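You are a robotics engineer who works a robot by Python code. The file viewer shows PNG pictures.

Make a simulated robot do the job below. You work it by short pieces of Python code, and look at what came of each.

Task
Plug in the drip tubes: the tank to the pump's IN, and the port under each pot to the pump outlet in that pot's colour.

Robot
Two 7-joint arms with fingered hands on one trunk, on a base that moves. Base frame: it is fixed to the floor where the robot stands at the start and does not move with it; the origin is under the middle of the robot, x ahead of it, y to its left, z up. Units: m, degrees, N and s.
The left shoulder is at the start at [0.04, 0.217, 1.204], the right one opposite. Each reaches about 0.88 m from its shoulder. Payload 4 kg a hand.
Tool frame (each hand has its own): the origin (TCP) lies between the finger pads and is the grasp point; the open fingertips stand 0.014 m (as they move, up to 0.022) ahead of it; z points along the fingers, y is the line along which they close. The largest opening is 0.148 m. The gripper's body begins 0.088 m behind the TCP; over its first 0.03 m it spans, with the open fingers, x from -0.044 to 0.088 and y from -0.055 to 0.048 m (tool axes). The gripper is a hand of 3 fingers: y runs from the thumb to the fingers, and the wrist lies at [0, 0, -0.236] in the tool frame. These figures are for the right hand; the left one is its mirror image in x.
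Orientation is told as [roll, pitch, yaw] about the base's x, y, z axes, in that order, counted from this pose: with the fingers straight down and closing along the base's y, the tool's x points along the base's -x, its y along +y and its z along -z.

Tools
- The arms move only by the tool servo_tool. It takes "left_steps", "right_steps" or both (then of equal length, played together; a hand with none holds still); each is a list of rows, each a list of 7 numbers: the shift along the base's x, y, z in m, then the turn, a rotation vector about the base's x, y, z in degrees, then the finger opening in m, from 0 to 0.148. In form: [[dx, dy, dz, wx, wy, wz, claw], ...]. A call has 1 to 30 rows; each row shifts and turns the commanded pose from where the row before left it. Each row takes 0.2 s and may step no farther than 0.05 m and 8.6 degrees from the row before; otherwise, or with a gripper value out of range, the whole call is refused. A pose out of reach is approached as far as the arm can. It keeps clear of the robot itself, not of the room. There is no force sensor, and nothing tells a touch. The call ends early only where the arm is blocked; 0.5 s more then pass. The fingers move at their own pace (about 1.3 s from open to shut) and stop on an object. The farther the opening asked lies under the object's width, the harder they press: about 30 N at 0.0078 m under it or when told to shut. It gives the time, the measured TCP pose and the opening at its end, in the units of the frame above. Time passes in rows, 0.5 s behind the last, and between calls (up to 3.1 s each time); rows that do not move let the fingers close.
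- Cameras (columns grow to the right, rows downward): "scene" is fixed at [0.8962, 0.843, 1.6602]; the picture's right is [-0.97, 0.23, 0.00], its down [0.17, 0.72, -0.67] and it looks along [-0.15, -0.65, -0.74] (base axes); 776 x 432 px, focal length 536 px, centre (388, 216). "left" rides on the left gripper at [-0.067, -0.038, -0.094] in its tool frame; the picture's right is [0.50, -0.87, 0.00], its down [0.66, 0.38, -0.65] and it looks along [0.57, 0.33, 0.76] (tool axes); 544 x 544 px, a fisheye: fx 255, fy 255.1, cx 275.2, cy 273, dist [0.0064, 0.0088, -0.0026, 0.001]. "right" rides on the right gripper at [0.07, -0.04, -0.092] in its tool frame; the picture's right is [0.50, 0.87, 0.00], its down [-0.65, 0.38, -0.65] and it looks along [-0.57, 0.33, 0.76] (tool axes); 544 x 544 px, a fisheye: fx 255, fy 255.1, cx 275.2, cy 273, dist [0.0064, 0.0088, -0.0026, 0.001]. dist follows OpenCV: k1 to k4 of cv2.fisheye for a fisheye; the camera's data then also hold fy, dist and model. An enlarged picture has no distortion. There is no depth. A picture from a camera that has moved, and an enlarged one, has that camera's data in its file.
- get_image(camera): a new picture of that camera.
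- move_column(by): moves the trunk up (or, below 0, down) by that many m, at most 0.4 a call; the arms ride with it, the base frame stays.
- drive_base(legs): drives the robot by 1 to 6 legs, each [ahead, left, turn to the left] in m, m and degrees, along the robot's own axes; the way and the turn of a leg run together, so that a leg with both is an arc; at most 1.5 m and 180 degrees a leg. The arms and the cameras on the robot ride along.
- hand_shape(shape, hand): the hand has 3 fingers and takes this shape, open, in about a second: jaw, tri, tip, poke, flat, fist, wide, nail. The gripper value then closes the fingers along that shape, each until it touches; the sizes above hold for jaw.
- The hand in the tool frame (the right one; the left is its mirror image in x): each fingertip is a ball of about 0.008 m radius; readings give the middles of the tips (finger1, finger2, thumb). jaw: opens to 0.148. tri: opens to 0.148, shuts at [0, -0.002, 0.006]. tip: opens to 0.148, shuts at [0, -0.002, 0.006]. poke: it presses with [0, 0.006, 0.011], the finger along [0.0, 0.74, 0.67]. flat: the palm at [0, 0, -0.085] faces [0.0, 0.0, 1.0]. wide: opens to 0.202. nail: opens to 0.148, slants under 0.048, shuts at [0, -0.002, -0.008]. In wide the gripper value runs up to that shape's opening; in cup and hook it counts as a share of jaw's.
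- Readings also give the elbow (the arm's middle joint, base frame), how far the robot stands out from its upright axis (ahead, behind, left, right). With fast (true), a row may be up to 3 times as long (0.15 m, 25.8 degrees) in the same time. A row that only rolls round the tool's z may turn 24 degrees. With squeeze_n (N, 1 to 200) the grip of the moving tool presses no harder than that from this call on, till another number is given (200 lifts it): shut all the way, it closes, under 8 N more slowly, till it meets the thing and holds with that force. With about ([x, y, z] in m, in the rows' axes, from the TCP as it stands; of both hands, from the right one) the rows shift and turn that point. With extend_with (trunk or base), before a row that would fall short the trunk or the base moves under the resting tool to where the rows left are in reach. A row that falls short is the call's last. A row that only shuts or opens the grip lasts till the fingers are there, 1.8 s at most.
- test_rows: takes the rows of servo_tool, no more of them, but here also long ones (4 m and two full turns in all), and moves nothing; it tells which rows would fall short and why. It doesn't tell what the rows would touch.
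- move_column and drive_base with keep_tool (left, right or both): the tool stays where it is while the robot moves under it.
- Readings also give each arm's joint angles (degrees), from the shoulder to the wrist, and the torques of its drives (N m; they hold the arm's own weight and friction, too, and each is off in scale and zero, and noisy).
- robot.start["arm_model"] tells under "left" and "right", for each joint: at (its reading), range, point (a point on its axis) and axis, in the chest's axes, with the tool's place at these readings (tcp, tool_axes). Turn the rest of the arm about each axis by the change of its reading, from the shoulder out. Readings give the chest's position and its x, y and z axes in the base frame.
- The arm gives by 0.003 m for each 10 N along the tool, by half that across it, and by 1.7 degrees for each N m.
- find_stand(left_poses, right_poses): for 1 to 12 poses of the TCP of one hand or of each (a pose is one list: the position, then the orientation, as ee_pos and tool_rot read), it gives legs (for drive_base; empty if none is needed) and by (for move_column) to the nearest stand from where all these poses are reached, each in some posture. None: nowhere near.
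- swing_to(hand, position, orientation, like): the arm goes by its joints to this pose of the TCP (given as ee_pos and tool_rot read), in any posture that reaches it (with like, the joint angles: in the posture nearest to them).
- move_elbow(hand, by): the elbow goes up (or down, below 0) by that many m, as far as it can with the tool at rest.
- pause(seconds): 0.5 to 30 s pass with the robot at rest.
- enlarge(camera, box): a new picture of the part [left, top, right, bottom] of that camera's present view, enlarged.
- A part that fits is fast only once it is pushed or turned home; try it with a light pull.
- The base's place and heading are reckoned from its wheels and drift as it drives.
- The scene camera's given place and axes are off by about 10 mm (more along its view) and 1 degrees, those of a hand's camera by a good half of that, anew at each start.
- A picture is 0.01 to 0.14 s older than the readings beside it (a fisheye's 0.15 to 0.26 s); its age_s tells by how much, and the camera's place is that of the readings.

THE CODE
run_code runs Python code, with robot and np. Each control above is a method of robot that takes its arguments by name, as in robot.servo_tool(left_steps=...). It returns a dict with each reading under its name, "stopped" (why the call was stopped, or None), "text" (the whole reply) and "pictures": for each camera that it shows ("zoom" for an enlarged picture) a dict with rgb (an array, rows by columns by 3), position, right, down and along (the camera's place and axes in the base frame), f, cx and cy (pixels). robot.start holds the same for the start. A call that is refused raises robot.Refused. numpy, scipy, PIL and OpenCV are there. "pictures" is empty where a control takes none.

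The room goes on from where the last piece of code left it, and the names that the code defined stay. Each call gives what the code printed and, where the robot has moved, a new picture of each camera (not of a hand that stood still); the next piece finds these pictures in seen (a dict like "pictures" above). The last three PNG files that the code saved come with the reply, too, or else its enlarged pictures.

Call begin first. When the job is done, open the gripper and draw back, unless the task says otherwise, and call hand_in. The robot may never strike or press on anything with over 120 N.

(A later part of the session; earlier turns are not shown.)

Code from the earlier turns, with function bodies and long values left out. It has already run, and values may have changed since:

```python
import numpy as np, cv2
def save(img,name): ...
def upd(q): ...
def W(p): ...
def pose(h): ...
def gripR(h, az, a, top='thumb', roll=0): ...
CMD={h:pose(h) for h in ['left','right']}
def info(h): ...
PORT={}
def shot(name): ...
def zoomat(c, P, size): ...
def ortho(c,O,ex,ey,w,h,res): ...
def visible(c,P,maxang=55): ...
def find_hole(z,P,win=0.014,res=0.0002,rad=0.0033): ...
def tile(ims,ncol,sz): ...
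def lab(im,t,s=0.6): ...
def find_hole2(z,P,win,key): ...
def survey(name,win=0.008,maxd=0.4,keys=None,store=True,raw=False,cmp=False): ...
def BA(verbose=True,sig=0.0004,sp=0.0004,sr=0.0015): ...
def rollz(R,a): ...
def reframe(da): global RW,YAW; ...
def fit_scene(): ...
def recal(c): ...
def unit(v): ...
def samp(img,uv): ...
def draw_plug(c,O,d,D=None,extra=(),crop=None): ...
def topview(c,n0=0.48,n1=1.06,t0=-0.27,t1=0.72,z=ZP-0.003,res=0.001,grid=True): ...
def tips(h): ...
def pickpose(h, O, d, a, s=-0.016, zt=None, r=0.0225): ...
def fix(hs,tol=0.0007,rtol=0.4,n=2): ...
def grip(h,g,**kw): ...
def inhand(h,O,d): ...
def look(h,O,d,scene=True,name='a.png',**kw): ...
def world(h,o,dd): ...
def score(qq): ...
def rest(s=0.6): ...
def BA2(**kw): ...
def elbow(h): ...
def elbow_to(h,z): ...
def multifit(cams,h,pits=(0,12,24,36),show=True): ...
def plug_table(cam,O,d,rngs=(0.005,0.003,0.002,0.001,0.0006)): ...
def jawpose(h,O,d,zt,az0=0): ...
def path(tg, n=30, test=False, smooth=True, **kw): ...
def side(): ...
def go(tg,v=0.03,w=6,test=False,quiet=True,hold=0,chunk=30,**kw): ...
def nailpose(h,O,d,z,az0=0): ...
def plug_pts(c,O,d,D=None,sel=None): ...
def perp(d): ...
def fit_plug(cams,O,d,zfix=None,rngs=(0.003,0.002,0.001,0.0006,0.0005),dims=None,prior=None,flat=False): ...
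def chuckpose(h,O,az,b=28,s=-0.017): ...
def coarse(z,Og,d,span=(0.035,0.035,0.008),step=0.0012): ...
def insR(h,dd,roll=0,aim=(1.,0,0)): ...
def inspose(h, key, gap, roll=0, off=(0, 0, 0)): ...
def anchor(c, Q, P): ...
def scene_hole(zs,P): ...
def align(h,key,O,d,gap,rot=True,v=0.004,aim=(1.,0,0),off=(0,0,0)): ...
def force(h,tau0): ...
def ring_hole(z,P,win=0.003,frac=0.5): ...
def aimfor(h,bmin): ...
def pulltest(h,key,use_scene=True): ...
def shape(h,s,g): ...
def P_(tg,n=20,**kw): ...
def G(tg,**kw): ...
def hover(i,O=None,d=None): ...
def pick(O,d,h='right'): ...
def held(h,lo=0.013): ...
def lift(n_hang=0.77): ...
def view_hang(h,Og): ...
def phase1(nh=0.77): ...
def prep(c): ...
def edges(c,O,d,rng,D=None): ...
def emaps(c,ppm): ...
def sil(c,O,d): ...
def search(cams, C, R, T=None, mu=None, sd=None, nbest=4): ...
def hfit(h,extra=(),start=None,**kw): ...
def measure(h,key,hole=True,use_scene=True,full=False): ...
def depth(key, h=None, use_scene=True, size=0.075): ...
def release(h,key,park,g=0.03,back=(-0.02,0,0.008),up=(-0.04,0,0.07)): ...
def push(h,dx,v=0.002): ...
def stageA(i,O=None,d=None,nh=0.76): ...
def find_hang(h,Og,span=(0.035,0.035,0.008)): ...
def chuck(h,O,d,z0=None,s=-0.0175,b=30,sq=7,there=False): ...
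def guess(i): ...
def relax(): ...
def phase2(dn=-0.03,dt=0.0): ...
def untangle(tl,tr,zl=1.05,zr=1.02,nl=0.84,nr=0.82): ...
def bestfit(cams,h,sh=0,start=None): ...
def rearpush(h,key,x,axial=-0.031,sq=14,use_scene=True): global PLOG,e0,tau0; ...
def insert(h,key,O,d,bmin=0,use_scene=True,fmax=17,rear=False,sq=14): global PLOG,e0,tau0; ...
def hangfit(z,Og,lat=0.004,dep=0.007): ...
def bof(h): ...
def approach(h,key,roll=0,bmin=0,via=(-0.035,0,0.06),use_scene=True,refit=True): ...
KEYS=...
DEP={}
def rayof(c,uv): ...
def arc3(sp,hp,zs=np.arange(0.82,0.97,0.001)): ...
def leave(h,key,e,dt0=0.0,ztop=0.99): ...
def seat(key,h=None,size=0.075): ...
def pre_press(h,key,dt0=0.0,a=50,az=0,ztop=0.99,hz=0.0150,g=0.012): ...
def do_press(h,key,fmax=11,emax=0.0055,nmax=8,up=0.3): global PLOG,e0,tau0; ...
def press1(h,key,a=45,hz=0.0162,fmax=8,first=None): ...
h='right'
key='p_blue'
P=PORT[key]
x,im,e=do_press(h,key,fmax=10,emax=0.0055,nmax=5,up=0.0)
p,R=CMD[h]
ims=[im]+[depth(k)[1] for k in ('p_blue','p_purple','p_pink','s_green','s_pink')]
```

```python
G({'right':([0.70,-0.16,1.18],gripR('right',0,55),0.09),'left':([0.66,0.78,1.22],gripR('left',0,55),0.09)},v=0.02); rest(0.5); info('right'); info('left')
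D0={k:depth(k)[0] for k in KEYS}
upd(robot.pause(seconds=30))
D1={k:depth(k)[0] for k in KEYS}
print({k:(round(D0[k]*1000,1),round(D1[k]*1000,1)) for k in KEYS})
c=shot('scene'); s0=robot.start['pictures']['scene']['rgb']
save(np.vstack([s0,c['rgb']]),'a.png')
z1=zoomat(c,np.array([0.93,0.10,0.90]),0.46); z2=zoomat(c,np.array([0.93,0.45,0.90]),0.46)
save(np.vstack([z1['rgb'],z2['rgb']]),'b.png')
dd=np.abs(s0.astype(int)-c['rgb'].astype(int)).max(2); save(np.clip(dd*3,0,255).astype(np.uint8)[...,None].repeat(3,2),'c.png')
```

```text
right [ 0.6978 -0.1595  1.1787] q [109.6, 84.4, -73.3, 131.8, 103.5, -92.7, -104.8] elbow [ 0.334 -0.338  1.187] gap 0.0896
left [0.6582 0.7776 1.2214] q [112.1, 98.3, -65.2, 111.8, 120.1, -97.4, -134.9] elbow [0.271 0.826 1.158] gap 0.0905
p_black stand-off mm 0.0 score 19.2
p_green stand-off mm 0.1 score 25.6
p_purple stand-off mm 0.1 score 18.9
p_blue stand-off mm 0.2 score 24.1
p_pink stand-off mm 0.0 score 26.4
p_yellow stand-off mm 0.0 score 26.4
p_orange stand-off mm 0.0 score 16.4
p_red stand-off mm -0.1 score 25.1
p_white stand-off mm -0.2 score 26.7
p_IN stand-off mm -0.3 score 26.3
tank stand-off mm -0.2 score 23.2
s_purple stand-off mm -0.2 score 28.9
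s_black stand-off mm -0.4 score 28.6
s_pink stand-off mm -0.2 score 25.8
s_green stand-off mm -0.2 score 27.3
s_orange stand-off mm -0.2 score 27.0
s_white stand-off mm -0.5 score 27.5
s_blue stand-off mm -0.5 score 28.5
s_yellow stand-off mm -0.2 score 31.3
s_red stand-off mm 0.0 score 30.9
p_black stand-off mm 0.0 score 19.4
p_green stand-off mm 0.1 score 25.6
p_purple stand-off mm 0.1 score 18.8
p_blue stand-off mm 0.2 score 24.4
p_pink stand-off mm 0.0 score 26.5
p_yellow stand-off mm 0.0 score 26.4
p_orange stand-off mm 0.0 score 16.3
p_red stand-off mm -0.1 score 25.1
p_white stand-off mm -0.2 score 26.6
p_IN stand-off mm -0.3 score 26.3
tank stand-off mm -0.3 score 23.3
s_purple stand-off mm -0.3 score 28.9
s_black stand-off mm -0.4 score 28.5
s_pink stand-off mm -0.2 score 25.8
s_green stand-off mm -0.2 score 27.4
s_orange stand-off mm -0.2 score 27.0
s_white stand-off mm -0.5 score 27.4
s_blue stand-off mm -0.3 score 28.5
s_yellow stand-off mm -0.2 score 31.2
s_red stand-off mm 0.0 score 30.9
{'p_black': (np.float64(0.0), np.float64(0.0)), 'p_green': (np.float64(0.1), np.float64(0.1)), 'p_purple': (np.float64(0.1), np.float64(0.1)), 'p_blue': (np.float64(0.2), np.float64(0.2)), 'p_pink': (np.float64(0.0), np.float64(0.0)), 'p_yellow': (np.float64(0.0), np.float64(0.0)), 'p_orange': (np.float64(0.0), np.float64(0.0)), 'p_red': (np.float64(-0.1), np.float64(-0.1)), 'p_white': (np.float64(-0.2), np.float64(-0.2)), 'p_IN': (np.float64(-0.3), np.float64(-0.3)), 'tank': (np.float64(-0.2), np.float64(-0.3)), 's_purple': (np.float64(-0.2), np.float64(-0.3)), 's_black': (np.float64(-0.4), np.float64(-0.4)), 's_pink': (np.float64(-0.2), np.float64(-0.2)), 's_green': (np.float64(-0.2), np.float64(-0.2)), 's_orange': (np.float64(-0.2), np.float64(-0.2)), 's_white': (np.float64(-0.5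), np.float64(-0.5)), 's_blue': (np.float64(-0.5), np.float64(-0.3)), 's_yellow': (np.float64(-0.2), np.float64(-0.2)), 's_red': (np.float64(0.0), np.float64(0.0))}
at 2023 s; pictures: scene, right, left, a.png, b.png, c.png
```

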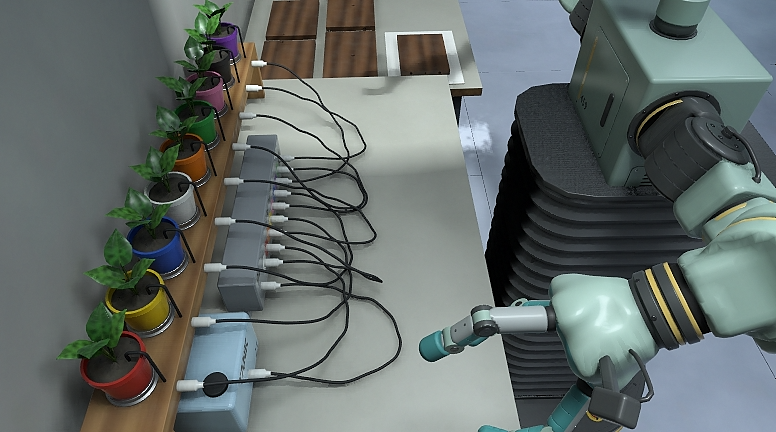

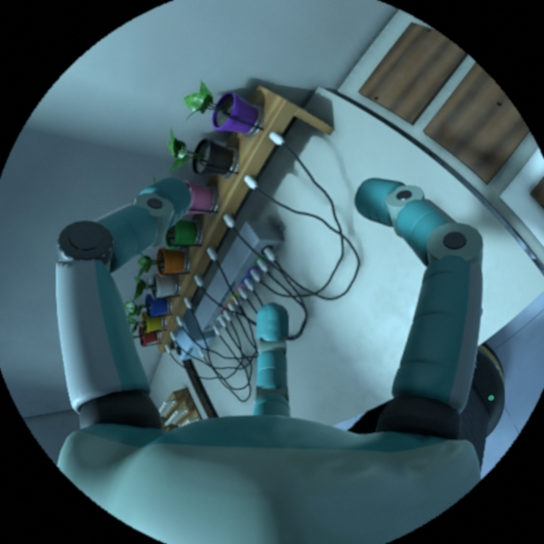

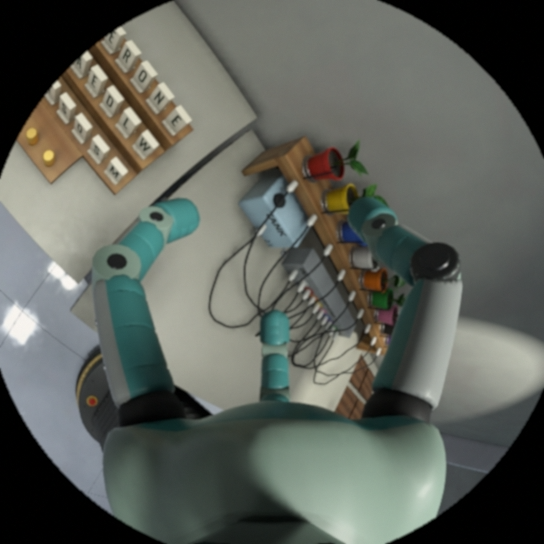

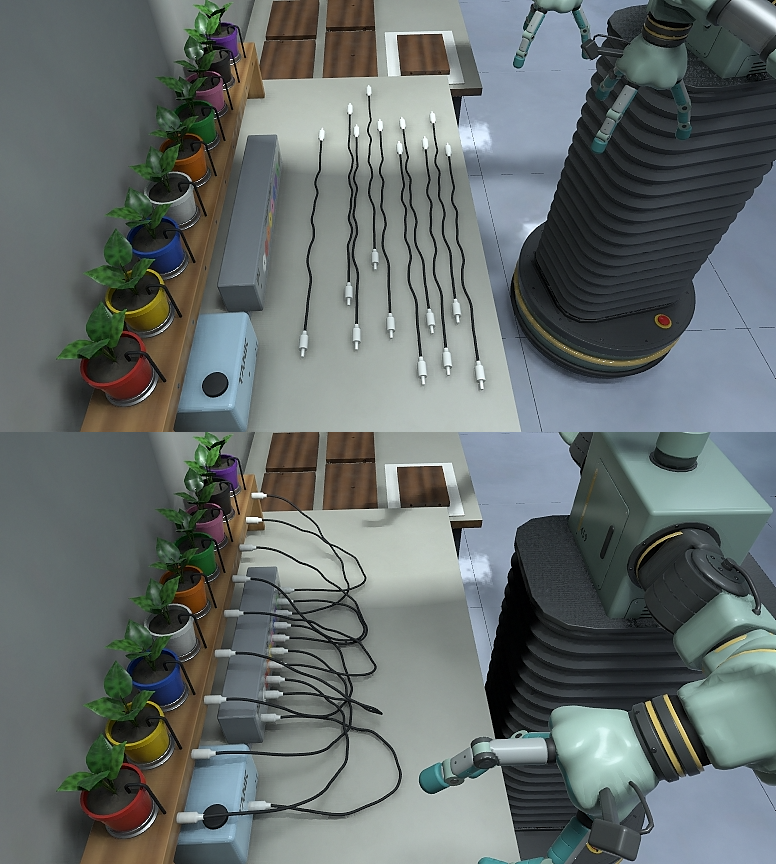

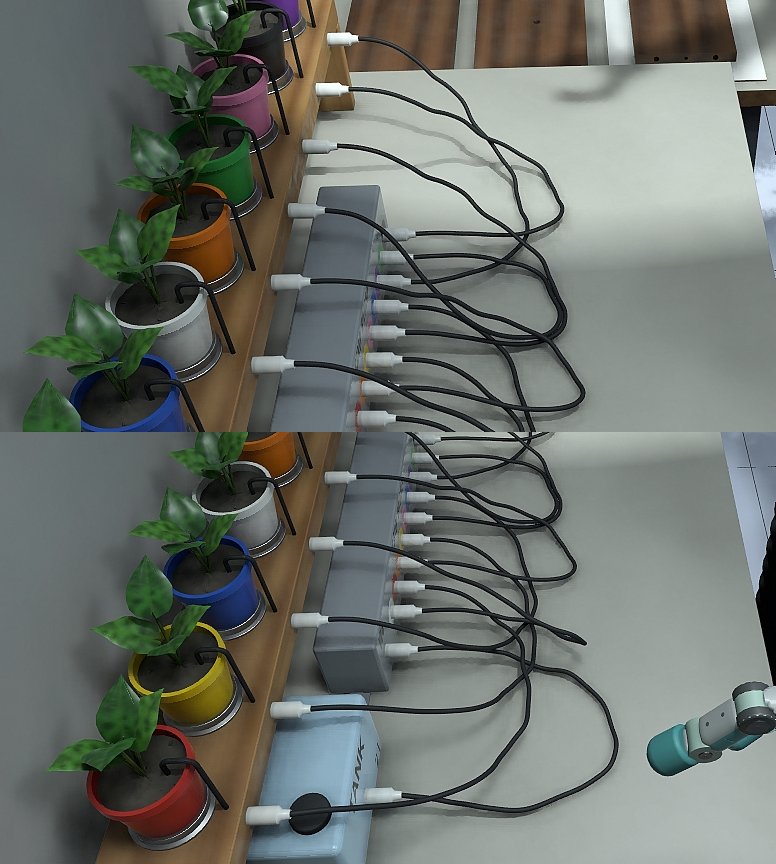

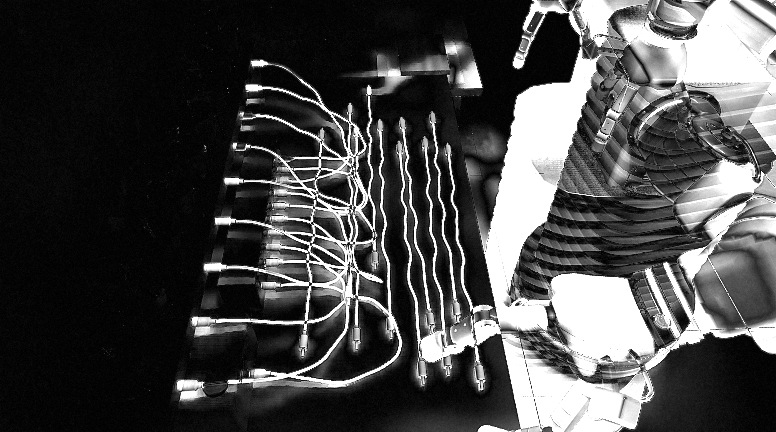

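```python
Pk=np.array([0.76,0.385,0.84])
ims=[zoomat(shot('right'),Pk,0.34)['rgb'],zoomat(shot('left'),Pk,0.34)['rgb'],zoomat(shot('scene'),Pk,0.20)['rgb'][:,172:604]]
save(tile(ims,3,460),'a.png')
```

```text
at 2023 s; pictures: a.png
```

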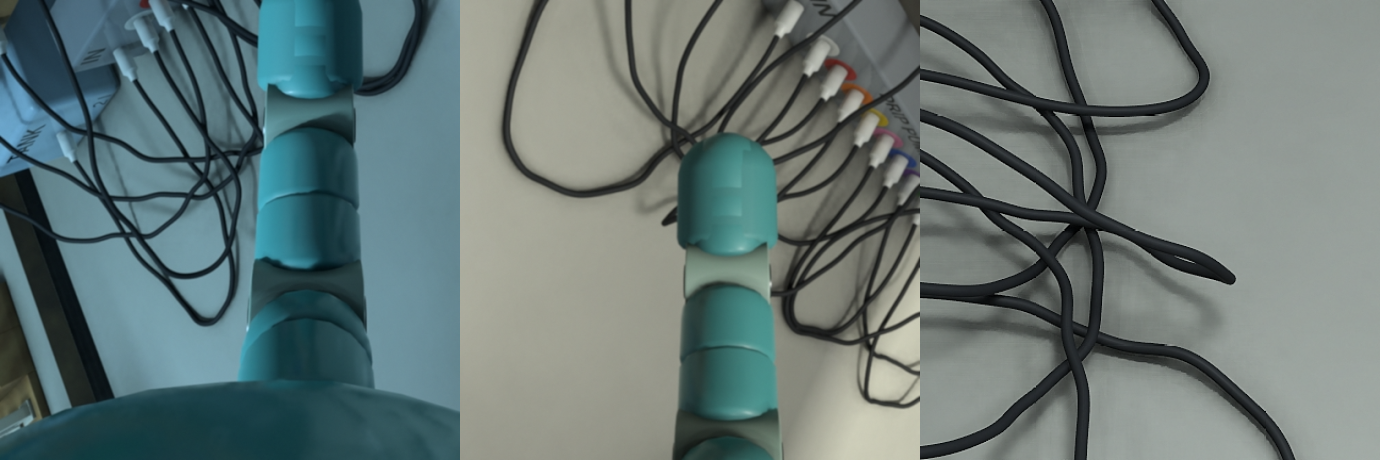

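Request:
hand_in()

```text
Handed in.
```

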